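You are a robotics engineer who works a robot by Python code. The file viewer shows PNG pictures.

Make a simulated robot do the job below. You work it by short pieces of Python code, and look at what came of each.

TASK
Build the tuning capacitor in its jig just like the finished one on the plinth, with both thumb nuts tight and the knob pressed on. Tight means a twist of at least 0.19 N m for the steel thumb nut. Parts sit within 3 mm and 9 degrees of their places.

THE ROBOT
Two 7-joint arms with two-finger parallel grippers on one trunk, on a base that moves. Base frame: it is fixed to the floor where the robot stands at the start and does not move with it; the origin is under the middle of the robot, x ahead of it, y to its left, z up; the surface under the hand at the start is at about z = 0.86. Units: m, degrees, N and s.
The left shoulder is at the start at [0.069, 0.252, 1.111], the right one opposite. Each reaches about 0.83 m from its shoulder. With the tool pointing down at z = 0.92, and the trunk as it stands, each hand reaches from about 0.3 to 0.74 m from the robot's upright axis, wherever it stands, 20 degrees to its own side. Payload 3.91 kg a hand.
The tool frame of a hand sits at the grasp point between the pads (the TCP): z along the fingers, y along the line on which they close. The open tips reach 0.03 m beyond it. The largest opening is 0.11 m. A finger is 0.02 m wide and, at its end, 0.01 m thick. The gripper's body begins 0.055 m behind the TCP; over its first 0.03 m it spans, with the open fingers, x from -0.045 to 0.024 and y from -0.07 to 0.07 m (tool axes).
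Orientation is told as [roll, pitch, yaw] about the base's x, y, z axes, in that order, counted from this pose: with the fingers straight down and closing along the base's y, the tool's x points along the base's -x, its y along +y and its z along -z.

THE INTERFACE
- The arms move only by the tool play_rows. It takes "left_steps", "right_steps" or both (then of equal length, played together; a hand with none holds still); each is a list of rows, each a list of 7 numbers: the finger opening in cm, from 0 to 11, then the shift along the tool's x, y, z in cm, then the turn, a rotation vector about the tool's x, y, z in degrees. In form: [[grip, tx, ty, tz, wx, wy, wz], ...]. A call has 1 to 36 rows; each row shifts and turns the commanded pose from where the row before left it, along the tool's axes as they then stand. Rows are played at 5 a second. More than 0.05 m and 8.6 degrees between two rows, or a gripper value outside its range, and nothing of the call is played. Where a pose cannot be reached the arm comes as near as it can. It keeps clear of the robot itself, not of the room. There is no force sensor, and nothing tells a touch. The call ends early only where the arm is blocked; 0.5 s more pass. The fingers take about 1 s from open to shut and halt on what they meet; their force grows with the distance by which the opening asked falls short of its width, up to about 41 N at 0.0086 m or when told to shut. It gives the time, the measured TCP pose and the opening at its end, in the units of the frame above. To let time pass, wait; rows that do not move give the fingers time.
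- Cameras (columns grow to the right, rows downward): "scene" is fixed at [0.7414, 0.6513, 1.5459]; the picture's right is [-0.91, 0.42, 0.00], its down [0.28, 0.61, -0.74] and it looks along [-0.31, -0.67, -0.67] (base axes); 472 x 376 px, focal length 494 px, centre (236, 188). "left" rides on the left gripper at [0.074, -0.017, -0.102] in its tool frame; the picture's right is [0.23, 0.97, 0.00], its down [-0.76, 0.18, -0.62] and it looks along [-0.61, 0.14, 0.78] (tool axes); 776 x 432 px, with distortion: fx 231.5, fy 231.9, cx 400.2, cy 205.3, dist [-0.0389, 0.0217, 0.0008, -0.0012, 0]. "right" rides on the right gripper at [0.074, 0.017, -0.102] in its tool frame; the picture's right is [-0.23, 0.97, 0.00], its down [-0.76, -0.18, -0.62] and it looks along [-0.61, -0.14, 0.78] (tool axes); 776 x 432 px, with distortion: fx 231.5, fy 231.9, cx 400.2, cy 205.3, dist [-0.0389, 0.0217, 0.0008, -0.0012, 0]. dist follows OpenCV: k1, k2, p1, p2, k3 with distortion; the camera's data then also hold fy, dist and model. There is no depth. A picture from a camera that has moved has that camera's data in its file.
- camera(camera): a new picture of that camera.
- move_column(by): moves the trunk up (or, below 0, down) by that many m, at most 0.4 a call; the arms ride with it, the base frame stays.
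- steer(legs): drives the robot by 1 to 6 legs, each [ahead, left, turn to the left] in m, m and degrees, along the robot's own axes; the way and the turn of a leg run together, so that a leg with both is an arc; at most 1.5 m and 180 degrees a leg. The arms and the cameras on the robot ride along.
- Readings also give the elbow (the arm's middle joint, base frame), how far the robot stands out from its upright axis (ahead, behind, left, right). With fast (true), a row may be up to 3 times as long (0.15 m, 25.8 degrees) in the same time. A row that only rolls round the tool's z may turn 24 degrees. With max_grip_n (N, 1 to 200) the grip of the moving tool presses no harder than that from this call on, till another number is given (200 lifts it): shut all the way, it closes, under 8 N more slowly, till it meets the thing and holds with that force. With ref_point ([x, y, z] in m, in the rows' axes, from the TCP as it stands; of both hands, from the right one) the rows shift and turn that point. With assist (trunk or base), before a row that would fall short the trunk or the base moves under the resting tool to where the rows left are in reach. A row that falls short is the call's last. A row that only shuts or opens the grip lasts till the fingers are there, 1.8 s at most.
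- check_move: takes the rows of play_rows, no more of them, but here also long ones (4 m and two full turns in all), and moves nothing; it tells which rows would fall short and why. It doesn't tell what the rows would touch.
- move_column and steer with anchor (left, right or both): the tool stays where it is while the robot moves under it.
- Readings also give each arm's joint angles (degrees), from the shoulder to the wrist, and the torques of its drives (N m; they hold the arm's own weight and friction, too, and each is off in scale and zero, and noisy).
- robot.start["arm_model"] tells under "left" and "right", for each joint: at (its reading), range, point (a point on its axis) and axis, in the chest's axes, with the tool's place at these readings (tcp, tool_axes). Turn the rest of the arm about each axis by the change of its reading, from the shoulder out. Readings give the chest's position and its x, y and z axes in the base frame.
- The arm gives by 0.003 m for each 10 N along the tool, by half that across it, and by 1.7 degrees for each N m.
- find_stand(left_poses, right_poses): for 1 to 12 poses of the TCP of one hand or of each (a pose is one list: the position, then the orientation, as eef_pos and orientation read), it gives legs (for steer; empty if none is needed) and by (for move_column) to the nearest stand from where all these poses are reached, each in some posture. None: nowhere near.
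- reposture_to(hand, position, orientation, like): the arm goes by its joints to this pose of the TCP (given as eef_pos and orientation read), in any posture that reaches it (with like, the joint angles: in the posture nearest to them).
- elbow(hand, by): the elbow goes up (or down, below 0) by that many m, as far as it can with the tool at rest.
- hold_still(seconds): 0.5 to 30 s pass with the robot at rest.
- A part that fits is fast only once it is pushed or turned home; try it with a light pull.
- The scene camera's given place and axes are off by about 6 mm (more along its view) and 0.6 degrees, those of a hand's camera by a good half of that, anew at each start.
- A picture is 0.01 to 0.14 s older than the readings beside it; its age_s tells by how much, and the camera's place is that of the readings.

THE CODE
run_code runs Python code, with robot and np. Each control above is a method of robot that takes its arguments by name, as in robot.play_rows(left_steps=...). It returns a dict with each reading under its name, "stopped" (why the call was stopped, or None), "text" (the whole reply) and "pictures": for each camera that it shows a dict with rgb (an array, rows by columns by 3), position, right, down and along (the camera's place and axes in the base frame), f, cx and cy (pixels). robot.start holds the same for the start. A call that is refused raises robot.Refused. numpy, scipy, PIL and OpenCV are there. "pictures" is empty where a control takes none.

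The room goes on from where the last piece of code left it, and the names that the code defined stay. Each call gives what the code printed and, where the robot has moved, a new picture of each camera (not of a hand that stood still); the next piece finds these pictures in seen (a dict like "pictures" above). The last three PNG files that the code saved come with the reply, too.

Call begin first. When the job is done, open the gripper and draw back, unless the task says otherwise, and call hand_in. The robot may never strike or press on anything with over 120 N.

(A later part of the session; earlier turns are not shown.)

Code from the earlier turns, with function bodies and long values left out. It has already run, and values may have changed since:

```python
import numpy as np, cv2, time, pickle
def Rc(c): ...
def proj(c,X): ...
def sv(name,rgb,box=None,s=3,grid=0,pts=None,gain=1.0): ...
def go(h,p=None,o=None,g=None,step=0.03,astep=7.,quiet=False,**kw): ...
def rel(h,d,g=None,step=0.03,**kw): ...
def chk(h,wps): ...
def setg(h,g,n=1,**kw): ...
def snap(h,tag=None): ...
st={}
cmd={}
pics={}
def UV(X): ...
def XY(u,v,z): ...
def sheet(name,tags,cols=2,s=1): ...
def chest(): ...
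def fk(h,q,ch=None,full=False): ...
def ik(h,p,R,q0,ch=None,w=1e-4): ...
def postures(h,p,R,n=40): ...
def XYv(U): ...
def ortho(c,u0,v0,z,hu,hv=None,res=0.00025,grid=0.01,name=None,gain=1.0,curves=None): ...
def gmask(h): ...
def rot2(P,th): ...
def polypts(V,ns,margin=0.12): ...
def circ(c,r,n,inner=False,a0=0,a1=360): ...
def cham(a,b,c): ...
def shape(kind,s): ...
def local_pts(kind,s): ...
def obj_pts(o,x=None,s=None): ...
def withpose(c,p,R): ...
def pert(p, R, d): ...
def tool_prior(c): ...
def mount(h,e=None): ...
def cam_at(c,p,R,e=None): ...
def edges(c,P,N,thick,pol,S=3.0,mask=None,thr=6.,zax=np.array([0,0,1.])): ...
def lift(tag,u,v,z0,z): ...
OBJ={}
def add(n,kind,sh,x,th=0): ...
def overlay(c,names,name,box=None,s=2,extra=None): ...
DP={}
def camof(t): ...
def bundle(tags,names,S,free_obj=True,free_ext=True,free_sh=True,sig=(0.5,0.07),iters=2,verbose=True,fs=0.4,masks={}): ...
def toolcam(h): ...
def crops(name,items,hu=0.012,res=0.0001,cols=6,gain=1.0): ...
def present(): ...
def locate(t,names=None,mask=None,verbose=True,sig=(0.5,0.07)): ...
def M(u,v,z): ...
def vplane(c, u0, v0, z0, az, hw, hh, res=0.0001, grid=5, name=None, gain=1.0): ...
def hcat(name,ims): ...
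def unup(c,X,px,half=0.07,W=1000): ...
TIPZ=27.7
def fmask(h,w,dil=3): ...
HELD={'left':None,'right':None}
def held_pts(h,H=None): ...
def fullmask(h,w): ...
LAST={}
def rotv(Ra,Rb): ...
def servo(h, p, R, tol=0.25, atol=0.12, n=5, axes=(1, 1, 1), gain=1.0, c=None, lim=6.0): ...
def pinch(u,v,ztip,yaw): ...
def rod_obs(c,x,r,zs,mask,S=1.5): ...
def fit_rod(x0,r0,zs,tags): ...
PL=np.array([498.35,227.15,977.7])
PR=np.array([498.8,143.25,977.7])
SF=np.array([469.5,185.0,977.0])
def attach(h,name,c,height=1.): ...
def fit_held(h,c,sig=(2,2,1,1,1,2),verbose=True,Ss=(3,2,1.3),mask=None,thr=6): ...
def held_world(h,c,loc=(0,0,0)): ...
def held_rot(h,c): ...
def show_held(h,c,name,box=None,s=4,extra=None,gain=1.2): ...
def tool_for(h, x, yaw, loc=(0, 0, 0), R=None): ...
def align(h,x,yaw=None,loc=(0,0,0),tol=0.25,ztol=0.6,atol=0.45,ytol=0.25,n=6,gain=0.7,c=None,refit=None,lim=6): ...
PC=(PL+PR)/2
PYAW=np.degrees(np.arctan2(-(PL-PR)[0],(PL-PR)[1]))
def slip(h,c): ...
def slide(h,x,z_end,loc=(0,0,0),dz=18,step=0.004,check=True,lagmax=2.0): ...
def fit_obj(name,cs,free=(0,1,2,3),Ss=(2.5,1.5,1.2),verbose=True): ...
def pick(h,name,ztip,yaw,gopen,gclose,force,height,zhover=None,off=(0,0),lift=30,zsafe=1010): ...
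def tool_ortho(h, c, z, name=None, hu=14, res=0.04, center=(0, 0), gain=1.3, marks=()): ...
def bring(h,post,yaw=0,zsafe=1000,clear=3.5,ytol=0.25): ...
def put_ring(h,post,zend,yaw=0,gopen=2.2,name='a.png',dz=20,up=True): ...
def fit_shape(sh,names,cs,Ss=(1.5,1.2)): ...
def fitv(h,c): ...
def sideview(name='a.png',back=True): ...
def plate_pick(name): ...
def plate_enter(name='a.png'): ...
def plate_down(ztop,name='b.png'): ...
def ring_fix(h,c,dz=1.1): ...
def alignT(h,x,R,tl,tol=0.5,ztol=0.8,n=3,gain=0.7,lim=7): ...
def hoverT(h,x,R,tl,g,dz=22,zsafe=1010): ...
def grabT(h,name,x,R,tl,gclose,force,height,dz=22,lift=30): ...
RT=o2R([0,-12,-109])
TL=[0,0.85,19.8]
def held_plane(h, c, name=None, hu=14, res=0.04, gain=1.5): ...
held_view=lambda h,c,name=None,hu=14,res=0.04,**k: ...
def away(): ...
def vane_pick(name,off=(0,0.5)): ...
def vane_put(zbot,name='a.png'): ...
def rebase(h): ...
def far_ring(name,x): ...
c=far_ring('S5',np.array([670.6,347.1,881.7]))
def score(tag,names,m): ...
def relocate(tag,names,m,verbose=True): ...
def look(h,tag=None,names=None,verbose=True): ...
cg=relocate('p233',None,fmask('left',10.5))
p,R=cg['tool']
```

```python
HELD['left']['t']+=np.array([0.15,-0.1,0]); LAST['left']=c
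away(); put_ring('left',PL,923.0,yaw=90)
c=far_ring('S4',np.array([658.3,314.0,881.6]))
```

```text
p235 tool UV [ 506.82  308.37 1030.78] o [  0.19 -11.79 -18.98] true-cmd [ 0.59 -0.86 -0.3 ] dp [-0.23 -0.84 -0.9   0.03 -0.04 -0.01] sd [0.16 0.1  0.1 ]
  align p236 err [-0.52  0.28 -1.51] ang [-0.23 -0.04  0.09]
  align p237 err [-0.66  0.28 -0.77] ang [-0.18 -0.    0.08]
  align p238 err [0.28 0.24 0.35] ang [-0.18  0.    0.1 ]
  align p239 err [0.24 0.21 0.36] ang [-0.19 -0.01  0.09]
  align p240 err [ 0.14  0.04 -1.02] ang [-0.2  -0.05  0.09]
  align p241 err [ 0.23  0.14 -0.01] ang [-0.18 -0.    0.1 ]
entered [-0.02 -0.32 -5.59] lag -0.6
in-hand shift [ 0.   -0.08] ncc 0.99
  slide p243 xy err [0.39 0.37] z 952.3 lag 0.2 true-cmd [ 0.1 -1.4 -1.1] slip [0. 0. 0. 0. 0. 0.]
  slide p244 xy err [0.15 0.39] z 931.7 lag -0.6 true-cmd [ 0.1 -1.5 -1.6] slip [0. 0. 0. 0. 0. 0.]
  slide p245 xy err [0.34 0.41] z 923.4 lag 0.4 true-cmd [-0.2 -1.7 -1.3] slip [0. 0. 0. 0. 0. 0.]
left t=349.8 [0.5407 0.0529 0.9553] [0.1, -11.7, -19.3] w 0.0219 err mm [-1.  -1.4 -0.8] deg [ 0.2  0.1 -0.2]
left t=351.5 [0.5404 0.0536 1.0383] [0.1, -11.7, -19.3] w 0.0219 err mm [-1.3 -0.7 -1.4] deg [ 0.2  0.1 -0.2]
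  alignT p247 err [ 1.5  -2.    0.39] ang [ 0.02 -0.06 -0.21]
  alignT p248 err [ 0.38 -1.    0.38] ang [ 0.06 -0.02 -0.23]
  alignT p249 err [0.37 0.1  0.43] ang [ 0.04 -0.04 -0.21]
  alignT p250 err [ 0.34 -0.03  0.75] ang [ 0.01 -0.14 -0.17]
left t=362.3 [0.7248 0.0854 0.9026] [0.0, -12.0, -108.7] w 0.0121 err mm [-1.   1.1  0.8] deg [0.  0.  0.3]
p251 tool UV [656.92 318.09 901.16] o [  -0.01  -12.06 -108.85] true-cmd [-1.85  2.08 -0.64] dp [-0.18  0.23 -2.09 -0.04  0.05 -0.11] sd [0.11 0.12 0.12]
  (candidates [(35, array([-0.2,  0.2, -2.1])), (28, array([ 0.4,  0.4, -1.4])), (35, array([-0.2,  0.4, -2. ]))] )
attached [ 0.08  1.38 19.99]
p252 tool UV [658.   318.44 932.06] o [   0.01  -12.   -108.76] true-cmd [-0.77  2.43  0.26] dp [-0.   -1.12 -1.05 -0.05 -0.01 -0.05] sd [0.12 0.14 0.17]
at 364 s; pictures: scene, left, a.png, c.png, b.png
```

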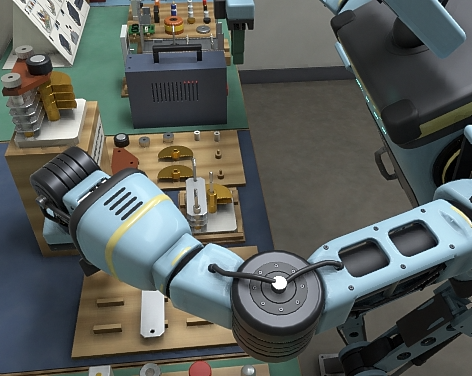

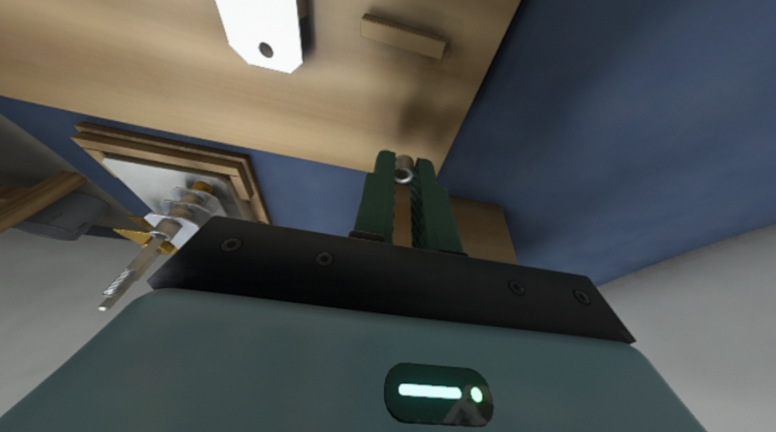

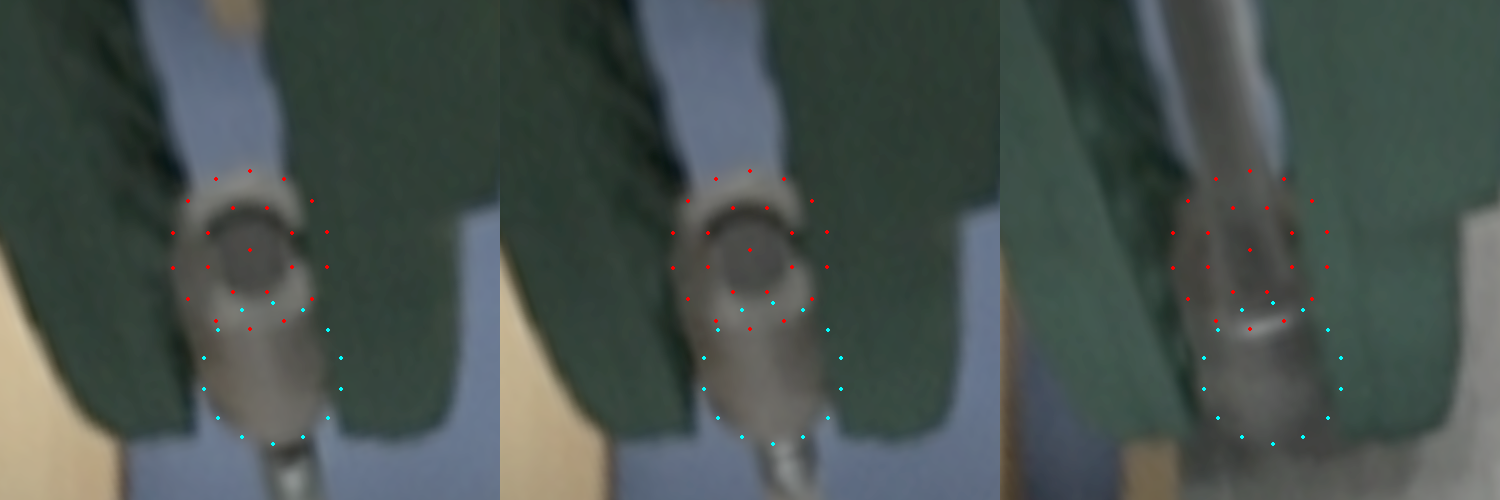

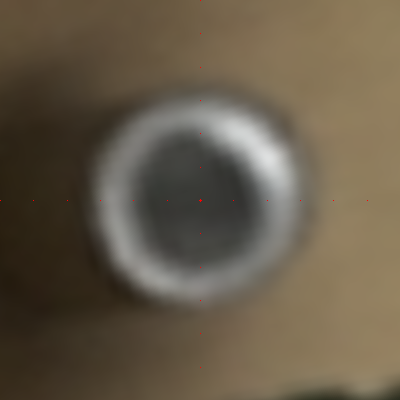

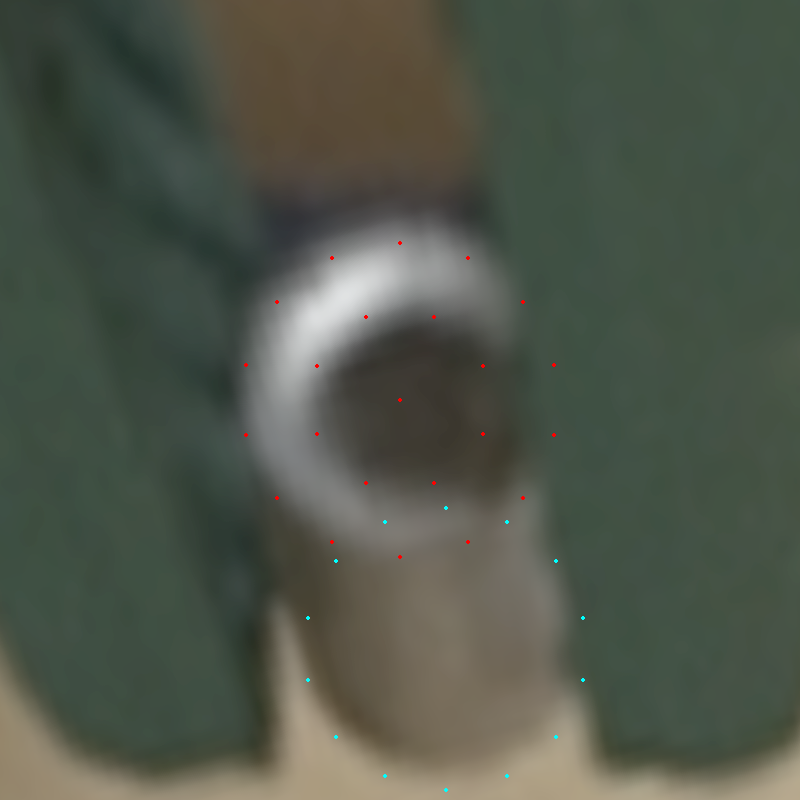

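```python
HELD['left']['t']+=np.array([-0.25,0,-0.3])
away(); put_ring('left',PR,923.0,yaw=90)
c=look('left'); sv('c.png',c['rgb'],(330,10,600,180),4,gain=1.2)
go('left',M(430,440,1090),-19,g=11,quiet=True)
rebase('right')
c=vane_pick('V3'); show_held('right',c,'b.png')
```

```text
p253 tool UV [ 505.42  310.63 1031.74] o [  0.15 -12.07 -18.86] true-cmd [-0.3   1.47  0.52] dp [ 0.07 -0.71 -0.28  0.02 -0.    0.04] sd [0.16 0.1  0.1 ]
  align p254 err [ 0.28 -1.09 -1.96] ang [-0.06 -0.02  0.08]
  align p255 err [-0.71 -0.06 -0.88] ang [-0.08 -0.02  0.05]
  align p256 err [ 0.4  -0.06 -0.87] ang [-0.08 -0.03  0.07]
  align p257 err [ 0.34 -0.06  0.24] ang [-0.09 -0.02  0.05]
  align p258 err [ 0.36 -0.08  0.35] ang [-0.08 -0.02  0.06]
  align p259 err [ 0.35 -0.07  0.33] ang [-0.08 -0.02  0.05]
  align p260 err [-0.61 -1.25 -0.77] ang [-0.04  0.    0.07]
entered [ 0.29  0.32 -4.28] lag -0.1
in-hand shift [-0.16 -0.08] ncc 0.89
  slide p262 xy err [-0.38 -0.53] z 954.7 lag 1.3 true-cmd [-0.3  1.8  1.4] slip [0. 0. 0. 0. 0. 0.]
  slide p263 xy err [-0.15 -0.41] z 933.6 lag -1.1 true-cmd [-0.3  1.8  0.3] slip [0. 0. 0. 0. 0. 0.]
  slide p264 xy err [-0.1  -0.39] z 922.6 lag -0.4 true-cmd [-0.3  2.  -0. ] slip [0. 0. 0. 0. 0. 0.]
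left t=381.2 [ 0.5136 -0.0258  0.9543] [0.1, -12.1, -19.2] w 0.0213 err mm [-0.1  2.2  0. ] deg [ 0.1 -0.1 -0.2]
left t=382.8 [ 0.5145 -0.0269  1.0404] [0.0, -12.0, -19.0] w 0.0213 err mm [0.8 1.1 0.7] deg [0.  0.1 0. ]
p265 tool UV [ 495.54  142.56 1039.89] o [ -0.06 -12.06 -19.06] true-cmd [0.71 1.77 0.19] dp [ 0.18 -0.07 -0.48 -0.08 -0.07 -0.07] sd [0.12 0.1  0.09]
  align p267 err [ 0.38  0.43 -0.42] ang [-0.04  0.06  0.08]
  align p268 err [0.52 0.43 0.6 ] ang [-0.04  0.05  0.07]
  align p269 err [0.6  0.32 0.47] ang [-0.06  0.12  0.06]
  align p270 err [0.56 0.3  0.4 ] ang [-0.07  0.11  0.06]
  align p271 err [0.54 0.34 0.37] ang [-0.08  0.11  0.07]
right t=392.2 [ 0.5118 -0.1676  0.9149] [0.2, -0.1, -18.8] w 0.0178 err mm [-0.  -0.3  1. ] deg [ 0.2 -0.2 -0.1]
p272 tool UV [537.6    7.9  913.51] o [  0.11  -0.07 -18.82] true-cmd [-0.83 -0.51 -0.42] dp [-0.23  0.35 -1.04 -0.08  0.03 -0.02] sd [0.06 0.08 0.06]
attached [ 0.37 -0.02 19.51]
p273 tool UV [537.33   6.94 939.66] o [  0.16  -0.07 -18.79] true-cmd [-1.09 -1.47  0.72] dp [-0.42 -0.87  0.24 -0.05  0.02 -0.03] sd [0.08 0.09 0.07]
held t [ 0.3   0.71 19.27] d [-0.07 -0.01  0.06  0.04 -0.03  0.04] n 31 med 0.09 sd [0.19 0.11 0.25 0.19 0.47 0.25]
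rot in tool [ 0.04 -0.03  0.04]
at 394 s; pictures: scene, right, left, a.png, c.png, b.png
```

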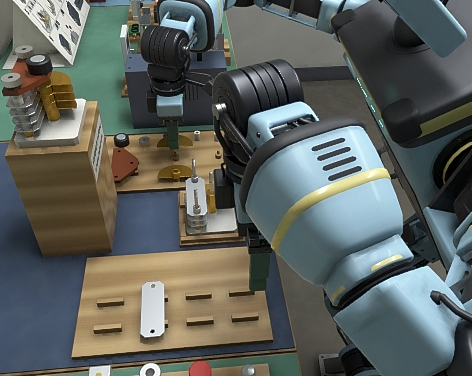

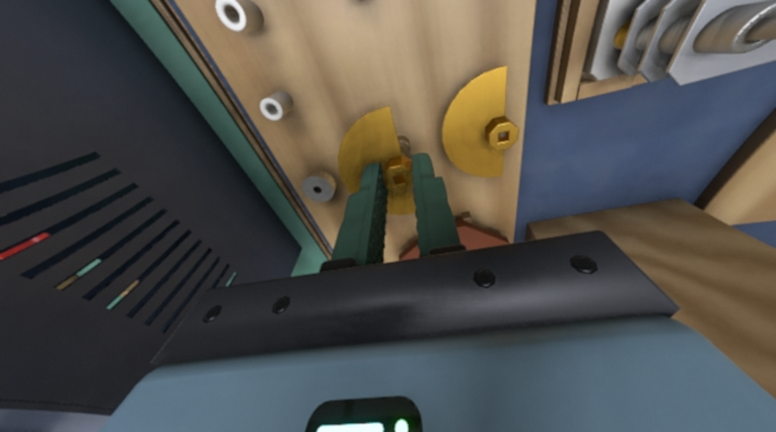

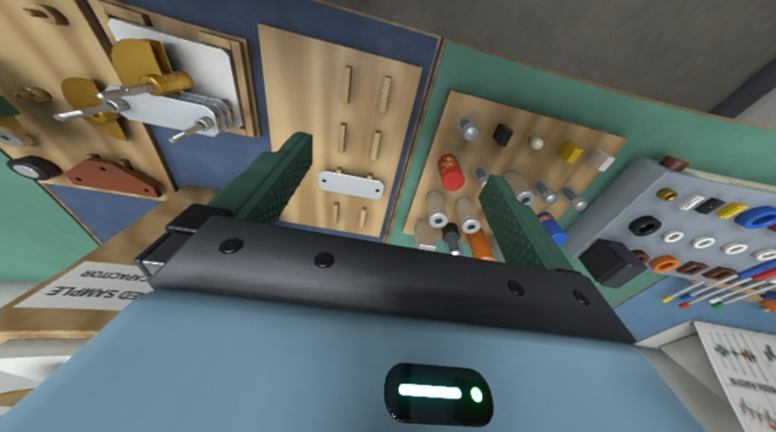

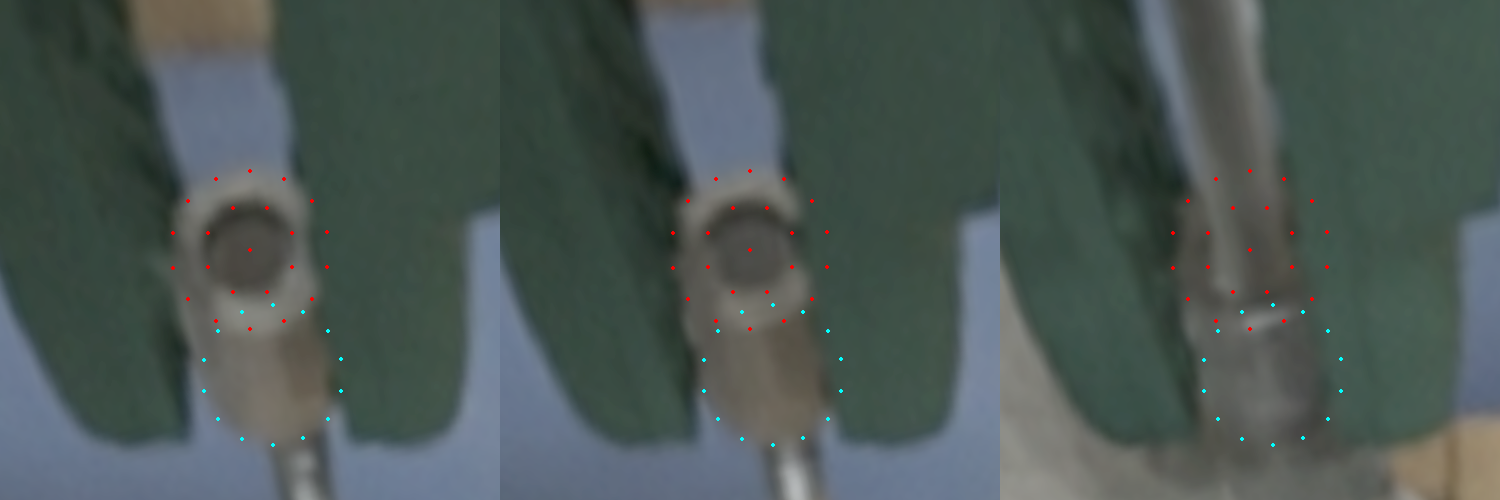

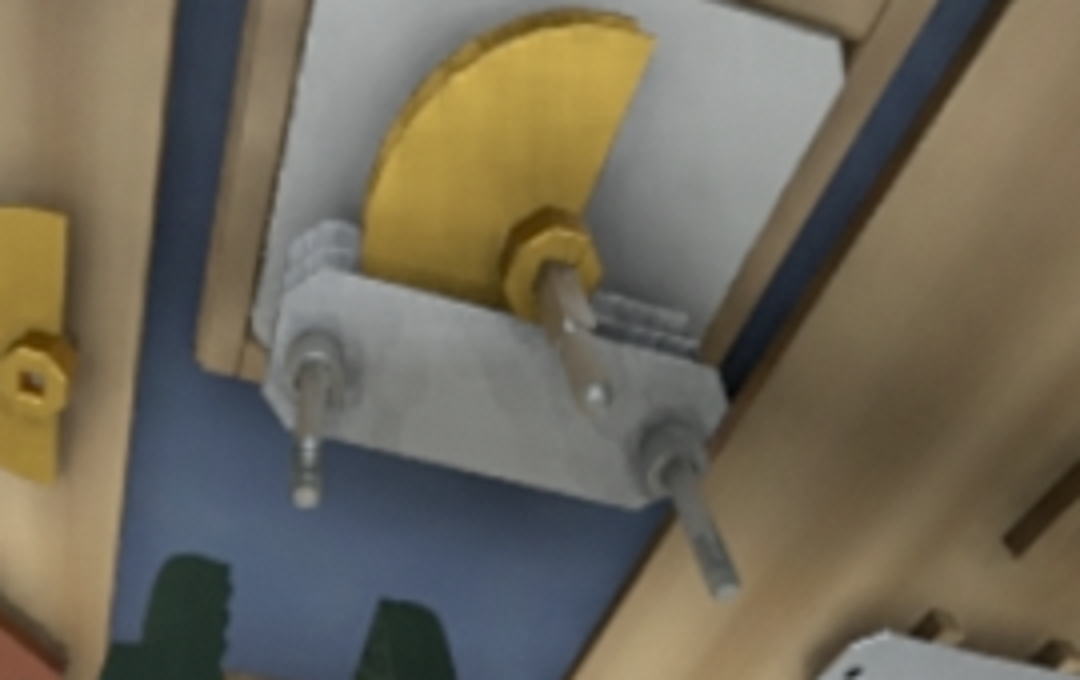

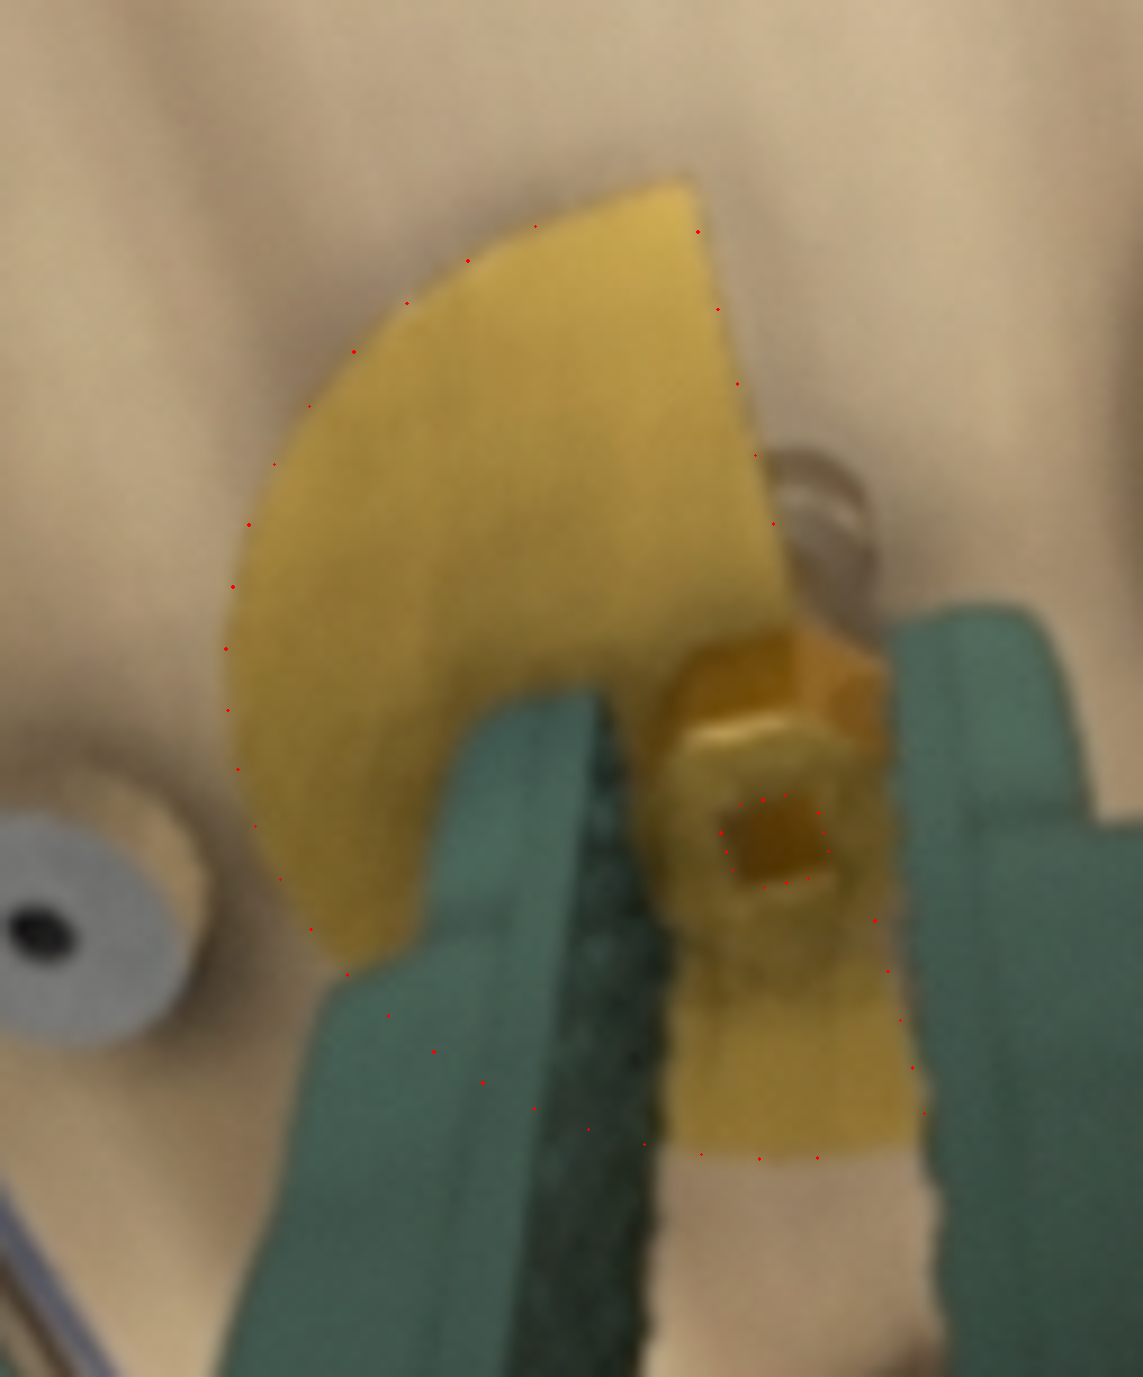

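```python
_align=align
def align(h,x,yaw=None,loc=(0,0,0),tol=0.25,n=6,**k):
    c=_align(h,x,yaw,loc,tol=tol,n=min(n,4),**k); k.pop('c',None); k.pop('gain',None)
    if np.hypot(*c['e'][:2])>max(tol,0.55) and n>=6:
        k['ztol']=1.0; c=_align(h,x,yaw,loc,tol=0.55,n=10,c=c,gain=0.5,**k)
    return c
c=vane_put(928.1)
OBJ['B3']=dict(kind='vane2',sh='vane3',x=np.array([SF[0],SF[1],942,0.3]),gone=True); fit_obj('B3',[c])
overlay(c,['B3'],'c.png',(290,30,500,190),5)
go('right',M(400,-50,1100),-19,quiet=True)
rebase('left'); c=plate_pick('P2'); c=plate_enter('b.png')
```

```text
align p274 err [-0.12 -0.97 -2.47] ang [-0.37  0.3   0.17]
  align p275 err [ 0.27  0.53 -0.6 ] ang [-0.37  0.33  0.18]
  align p276 err [ 0.27  0.53 -0.58] ang [-0.37  0.32  0.18]
  align p277 err [ 0.08 -0.47 -0.47] ang [-0.39  0.27  0.17]
  align p278 err [ 0.01 -0.46 -0.43] ang [-0.4   0.26  0.18]
entered [ 0.62 -0.16 -4.19] lag 0.4 [-0.4  0.   0.6  1.6  0.3  0.7]
  slide p280 xy err [-0.66  0.09] z 956.4 lag -0.6 true-cmd [ 0.5 -0.2  0.6] slip [-0.2  0.2 -0.5  1.   0.9  0.6]
  slide p281 xy err [-0.63  0.07] z 950.1 lag 0.1 true-cmd [ 0.9 -0.2  0.7] slip [-0.1  0.5 -1.3  1.   1.4  0.1]
  slide p282 xy err [-0.01  0.11] z 931.1 lag -0.0 true-cmd [ 0.5 -0.3  0.7] slip [-0.5  0.   0.6  1.3  0.2  0.7]
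  slide p283 xy err [-0.06  0.05] z 928.5 lag -0.4 true-cmd [ 0.6 -0.3  0.3] slip [ 0.2  0.6 -3.1 -1.   2.5 -0.3]
  !! resistance
Traceback (most recent call last):
  File "code58", line 8, in <module>
    c=vane_put(928.1)
  File "code51", line 17, in vane_put
    i2=held_view(h,c,None,hu=20,res=0.08); hcat(name,[i0,i1,i2]); assert not c.get('blocked')
                                                                         ^^^^^^^^^^^^^^^^^^^^
AssertionError
at 405 s; pictures: scene, right, a.png
```

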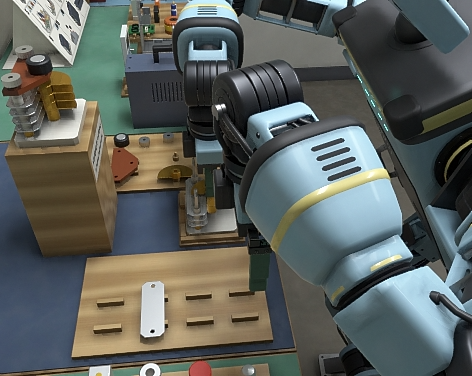

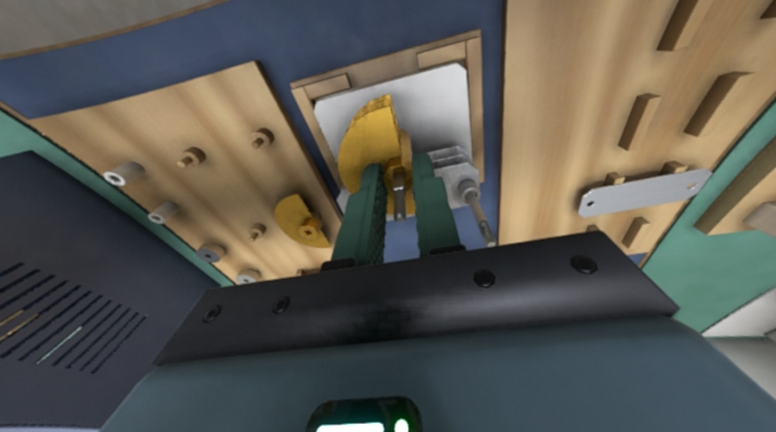

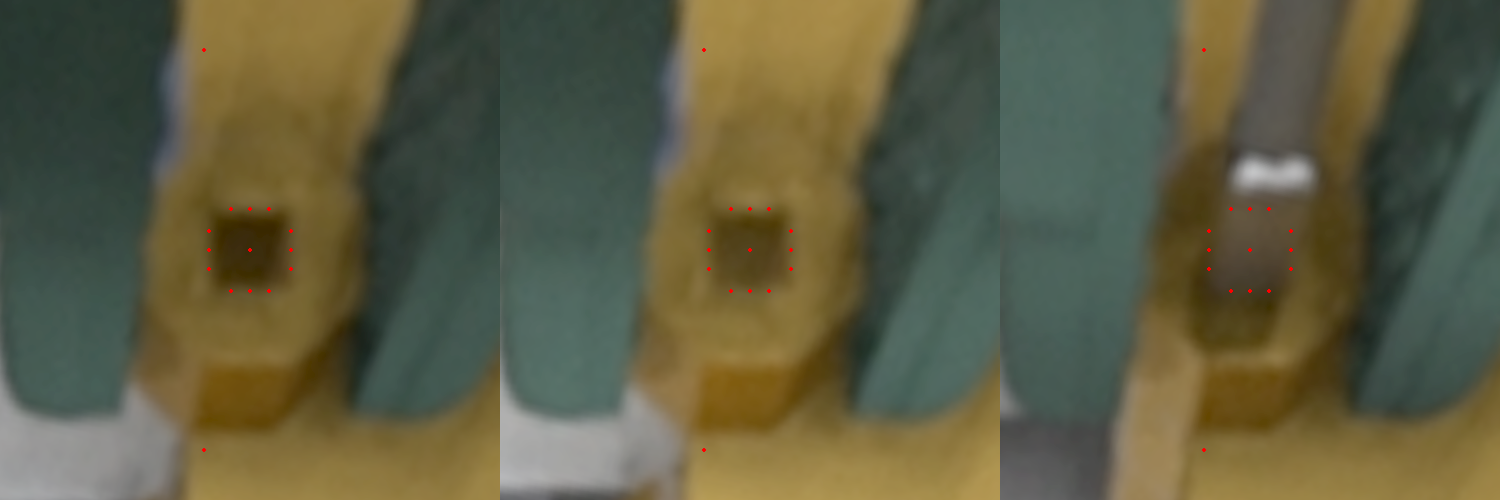

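```python
setg('right',2.8); HELD['right']=None
rel('right',M(0,0,1012+TIPZ-UV(cmd['right'][0])[2]*1000),step=0.015); c=look('right')
OBJ['B3']=dict(kind='vane2',sh='vane3',x=np.array([SF[0],SF[1],942,0.3]),gone=True); fit_obj('B3',[c])
overlay(c,['B3'],'c.png',(290,30,500,190),5)
go('right',M(400,-50,1100),-19,quiet=True)
rebase('left'); c=plate_pick('P2'); c=plate_enter('b.png')
```

```text
right t=405.3 [0.5047 0.0213 0.9632] [0.5, 0.0, -18.7] w 0.0277 err mm [ 1.1 -0.1  2.1] deg [ 0.4 -0.2 -0. ]
right t=407.0 [0.5038 0.0226 1.04  ] [0.6, 0.0, -18.7] w 0.0277 err mm [0.2 1.2 0.3] deg [ 0.5 -0.2 -0. ]
p284 tool UV [ 468.97  184.47 1039.62] o [  0.49  -0.11 -18.84] true-cmd [-0.24  0.24 -0.08] dp [-0.08 -0.69 -0.07 -0.08 -0.04 -0.07] sd [0.13 0.12 0.07]
B3 fit [469.66 185.14 941.87   0.52] moved [ 0.16  0.14 -0.13  0.22] n 46 med 0.08
  align p286 err [1.08 0.27 1.04] ang [0.06 0.14 0.29]
  align p287 err [-0.16  0.02  0.39] ang [0.14 0.13 0.26]
  align p288 err [-0.09  0.16 -0.03] ang [0.12 0.11 0.29]
left t=414.7 [0.6726 0.1868 0.9063] [-0.1, -0.2, -18.4] w 0.1021 err mm [-0.4  1.1  0.4] deg [-0.2 -0.2 -0.4]
p289 tool UV [575.53 394.47 904.73] o [ -0.12  -0.18 -18.3 ] true-cmd [-0.33 -0.17 -1.17] dp [-0.14 -0.42 -1.61 -0.   -0.03  0.04] sd [0.48 0.21 0.1 ]
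attached [ 0.5   0.78 21.72]
p290 tool UV [575.49 393.91 935.65] o [ -0.02  -0.24 -18.31] true-cmd [-0.37 -0.73 -0.25] dp [-0.04 -0.13 -1.64  0.01 -0.03  0.05] sd [0.48 0.22 0.12]
held t [ 0.21  0.87 21.67] d [-0.3   0.09 -0.06  0.   -0.02 -0.08] n 46 med 0.21 sd [0.06 0.12 0.09 0.05 0.05 0.14]
held t [ 0.1   0.76 21.61] d [-0.11 -0.12 -0.05  0.   -0.02 -0.05] n 48 med 0.16 sd [0.06 0.13 0.09 0.05 0.05 0.13]
  align p291 err [ 0.57  0.02 -2.11] ang [-0.    0.05  0.15]
  align p292 err [-0.4   0.2  -1.14] ang [-0.05  0.07  0.18]
  align p293 err [-0.21  1.01 -0.36] ang [-0.02  0.05  0.17]
  align p294 err [-0.35 -0.06 -0.67] ang [-0.03  0.1   0.16]
  align p295 err [ 0.72 -0.22 -0.55] ang [-0.02  0.12  0.17]
  align p295 err [ 0.72 -0.22 -0.55] ang [-0.02  0.12  0.17]
  align p296 err [ 0.75 -0.28 -0.57] ang [-0.02  0.1   0.17]
  align p297 err [-0.37 -0.17 -0.63] ang [-0.05  0.08  0.19]
[0.5131 0.2243 3.7801] [0.2349 0.1245 3.6768]
entered [ 0.16 -0.44 -4.63] lag -0.9 slip [-0.1  0.1  0.3  0.4 -0.8  0.1]
at 425 s; pictures: scene, right, left, c.png, b.png
```

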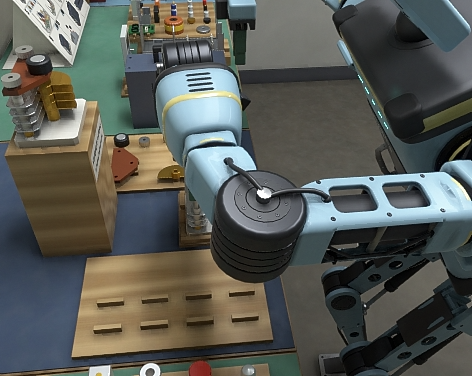

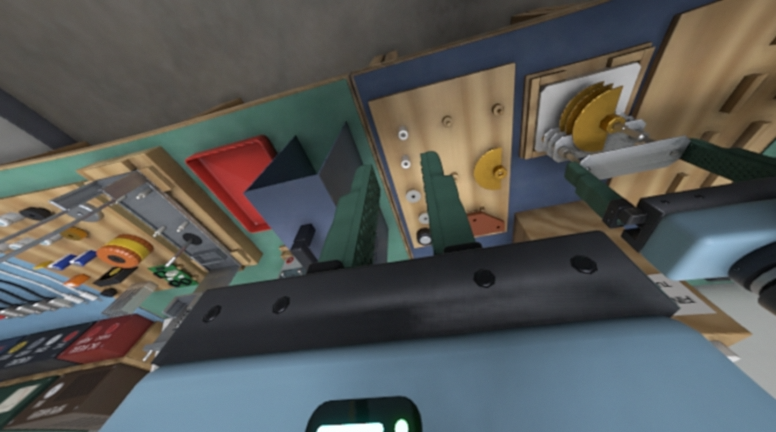

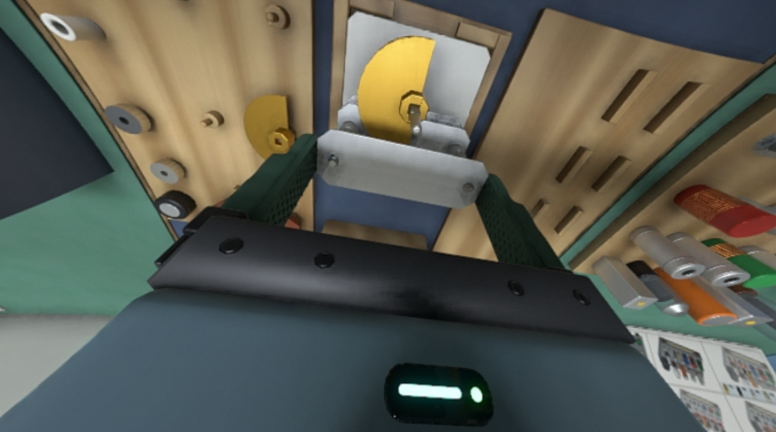

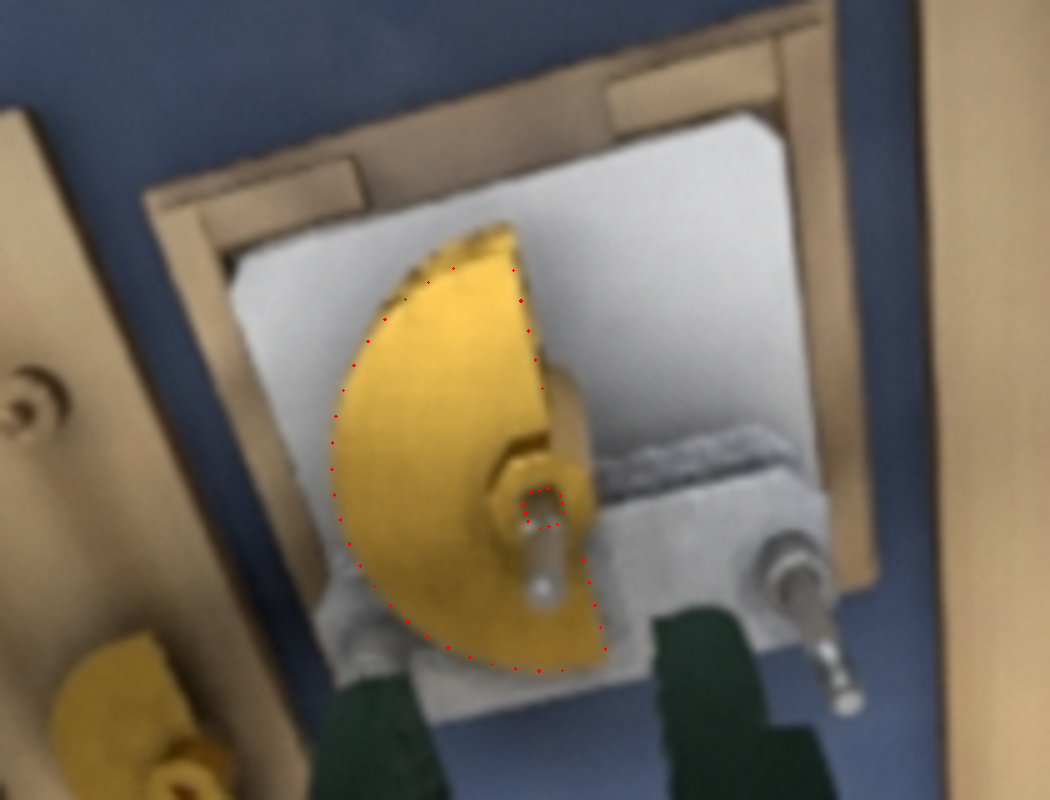

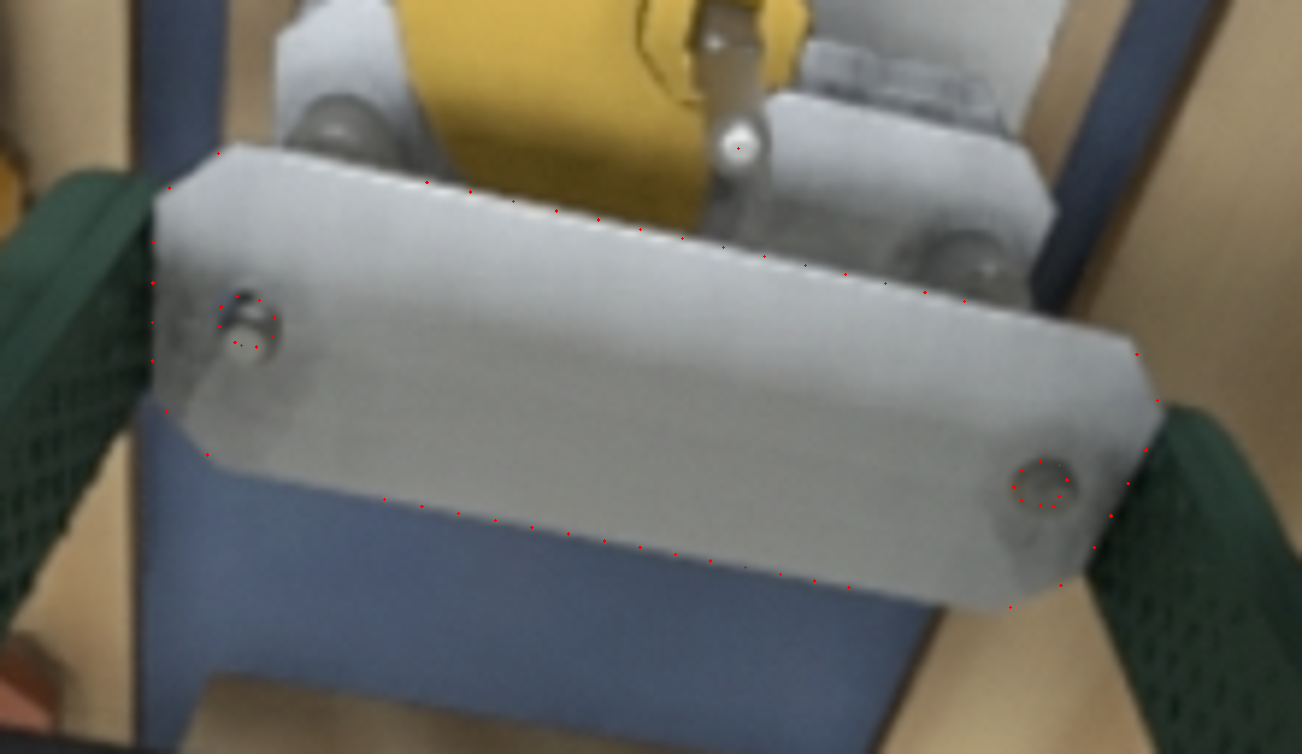

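```python
c=plate_down(936.0,'a.png')
OBJ['A4']=dict(kind='plate',sh='plate',x=np.array([PC[0],PC[1],935.5,PYAW]),gone=True); fit_obj('A4',[c])
go('left',M(430,440,1090),-19,g=11,quiet=True)
hcat('b.png',[sv(None,pics['R2']['rgb'],(60,0,330,230),2.8,grid=20),sv(None,pics['c2']['rgb'],(40,70,350,300),2.8,grid=20)])
hcat('c.png',[sv(None,pics['a_right']['rgb'],(0,20,350,280),2.4,grid=20),sv(None,pics['R4']['rgb'],(0,20,300,280),2.4,grid=20)])
```

```text
slide p299 xy err [-0.18  0.39] z 961.9 lag 6.8 true-cmd [-0.4 -1.1  7.9] slip [-0.2  0.3  0.5  0.1 -1.1  0.1]
  !! resistance
Traceback (most recent call last):
  File "code60", line 2, in <module>
    c=plate_down(936.0,'a.png')
  File "code45", line 22, in plate_down
    if c.get('blocked'): raise RuntimeError('blocked')
                         ^^^^^^^^^^^^^^^^^^^^^^^^^^^^^
RuntimeError: blocked
at 426 s; pictures: scene, left, a.png
```

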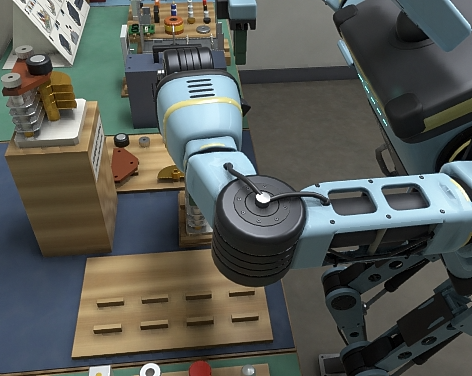

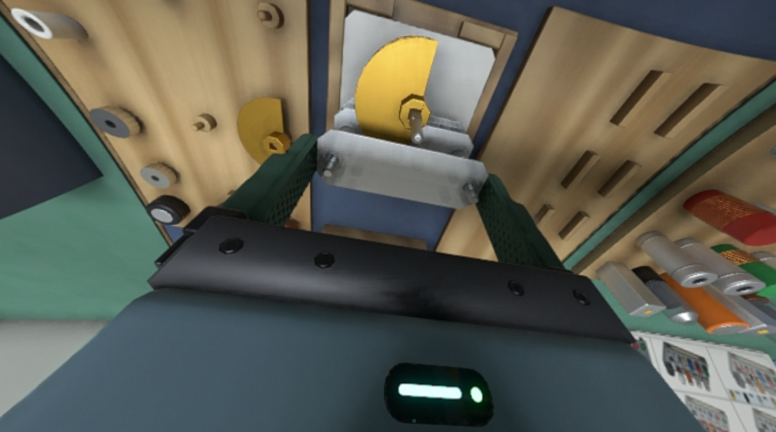

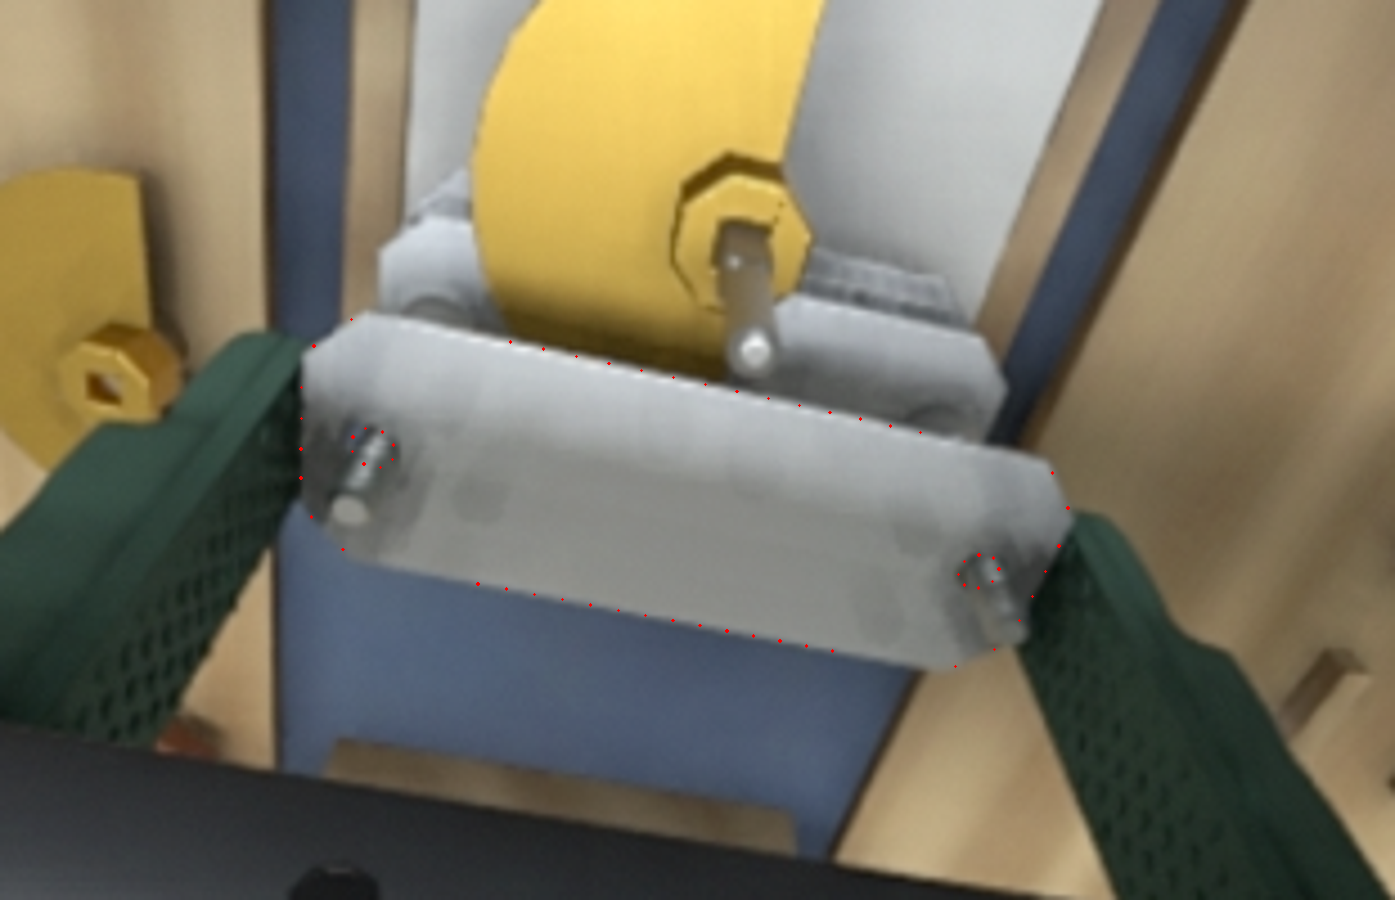

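```python
rel('left',M(0,0,9.5),step=0.004)
c=look('left'); print(held_world('left',c)-PC,held_rot('left',c),slip('left',c).round(1))
c=align('left',[PC[0],PC[1]+0.1,964.0],PYAW,c=c,tol=0.25,n=4,ztol=1.0)
show_held('left',c,'a.png')
```

```text
left t=426.9 [0.5318 0.0144 0.9872] [0.0, -0.2, -19.2] w 0.1017 err mm [-0.4  1.8  2.1] deg [ 0.1 -0.1 -0.2]
p300 tool UV [498.55 185.13 986.04] o [ -0.09  -0.2  -19.24] true-cmd [-0.56 -0.03  0.93] dp [ 0.1  -0.27 -0.96 -0.06  0.04 -0.02] sd [0.09 0.08 0.07]
[ -0.0458   0.6549 -13.2709] [ 0.021  -0.0657  0.1578] [-0.2  0.2  0.4 -0.1 -1.1  0. ]
  align p300 err [ 0.05 -0.55 -0.43] ang [0.   0.07 0.15]
  align p301 err [-0.01  0.53  0.  ] ang [-0.03  0.06  0.17]
  align p302 err [-0.02  0.46  0.59] ang [0.01 0.05 0.17]
  align p303 err [ 0.01  0.41 -0.37] ang [0.01 0.08 0.17]
  align p304 err [-0.08 -0.69 -0.46] ang [0.03 0.11 0.18]
at 429 s; pictures: scene, a.png
```

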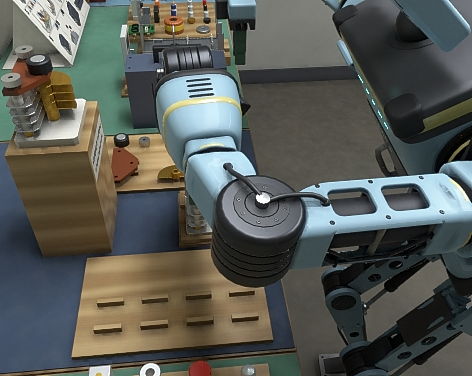

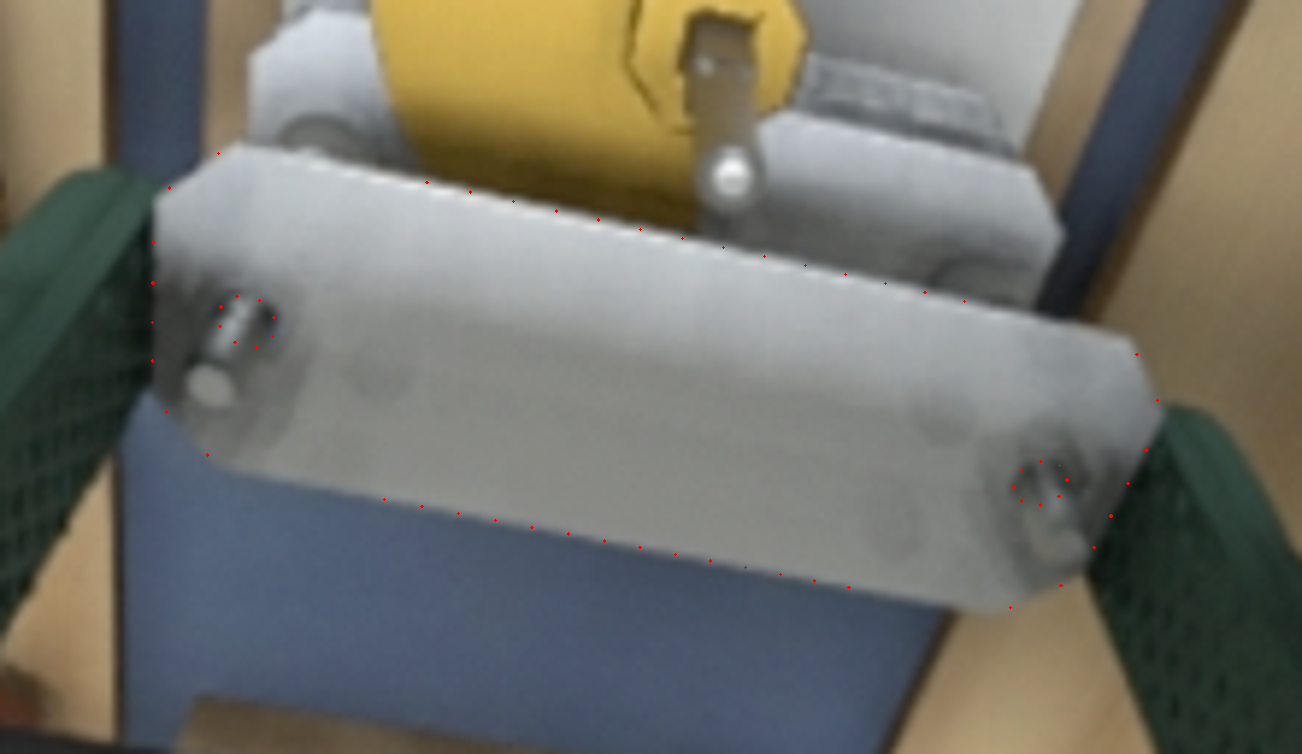

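```python
z0=held_world('left',c)[2]
rel('left',M(0,-0.25,-4.5),step=0.0015,quiet=True)
c=look('left'); w=held_world('left',c); print(w-PC,'z',w[2],'lag',w[2]-z0+4.5)
```

```text
p305 tool UV [498.69 185.09 980.73] o [ -0.08  -0.17 -19.27] true-cmd [-0.43 -0.41  0.26] dp [-0.9  -1.57 -1.13 -0.12  0.08 -0.04] sd [0.08 0.08 0.07]
[  0.084    0.6192 -18.5866] z 959.1133912681362 lag -0.8485744166167706
at 430 s; pictures: scene, left
```

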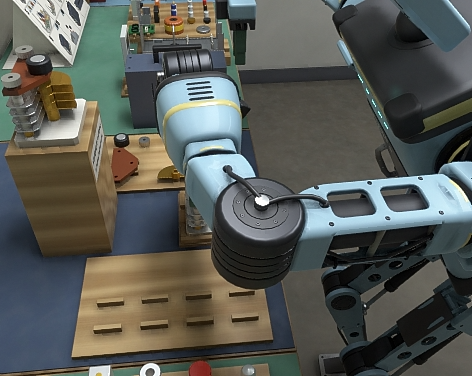

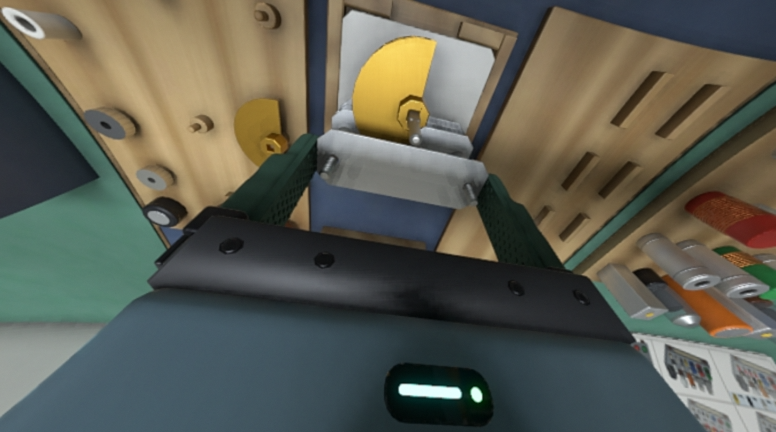

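```python
c=slide('left',PC+[0,0.3,0],936.5,dz=8); assert not c.get('blocked')
setg('left',11); HELD['left']=None
rel('left',M(0,0,1012+TIPZ-UV(cmd['left'][0])[2]*1000),step=0.015); c=look('left')
OBJ['A4']=dict(kind='plate',sh='plate',x=np.array([PC[0],PC[1],935.5,PYAW]),gone=True); fit_obj('A4',[c])
overlay(c,['A4'],'a.png',(300,20,520,180),5)
go('left',M(430,440,1090),-19,g=11,quiet=True)
hcat('b.png',[sv(None,pics['R2']['rgb'],(60,0,330,230),2.8,grid=20),sv(None,pics['c2']['rgb'],(40,70,350,300),2.8,grid=20)])
hcat('c.png',[sv(None,pics['a_right']['rgb'],(0,20,350,280),2.4,grid=20),sv(None,pics['R4']['rgb'],(0,20,300,280),2.4,grid=20)])
```

```text
slide p306 xy err [-0.01 -0.29] z 951.6 lag 0.5 true-cmd [-0.5 -0.3  0.8] slip [-0.3  0.3  0.7 -0.2 -1.4 -0. ]
  slide p307 xy err [-0.14 -0.05] z 943.6 lag -0.0 true-cmd [-0.3 -0.4  0.7] slip [-0.4  0.4  0.9 -0.4 -1.6 -0.2]
  slide p308 xy err [-0.   -0.07] z 936.0 lag -0.5 true-cmd [-0.4 -0.3  0.2] slip [-0.6  0.4  1.  -0.7 -1.5 -0.4]
left t=433.1 [0.5322 0.0131 0.9586] [0.0, -0.2, -19.2] w 0.1102 err mm [0.1 0.5 1.2] deg [ 0.1 -0.1 -0.2]
left t=434.7 [0.5327 0.0153 1.0414] [0.0, -0.2, -19.2] w 0.1102 err mm [0.6 2.7 1.7] deg [ 0.1 -0.1 -0.2]
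p309 tool UV [ 498.41  186.01 1040.32] o [  0.02  -0.23 -19.25] true-cmd [-0.59  0.85  0.62] dp [-0.56 -0.64 -0.64 -0.03 -0.   -0.02] sd [0.12 0.11 0.08]
A4 fit [498.89 185.99 935.09  -0.04] moved [ 0.31  0.79 -0.41 -0.35] n 58 med 0.08
at 437 s; pictures: scene, left, a.png, b.png, c.png
```

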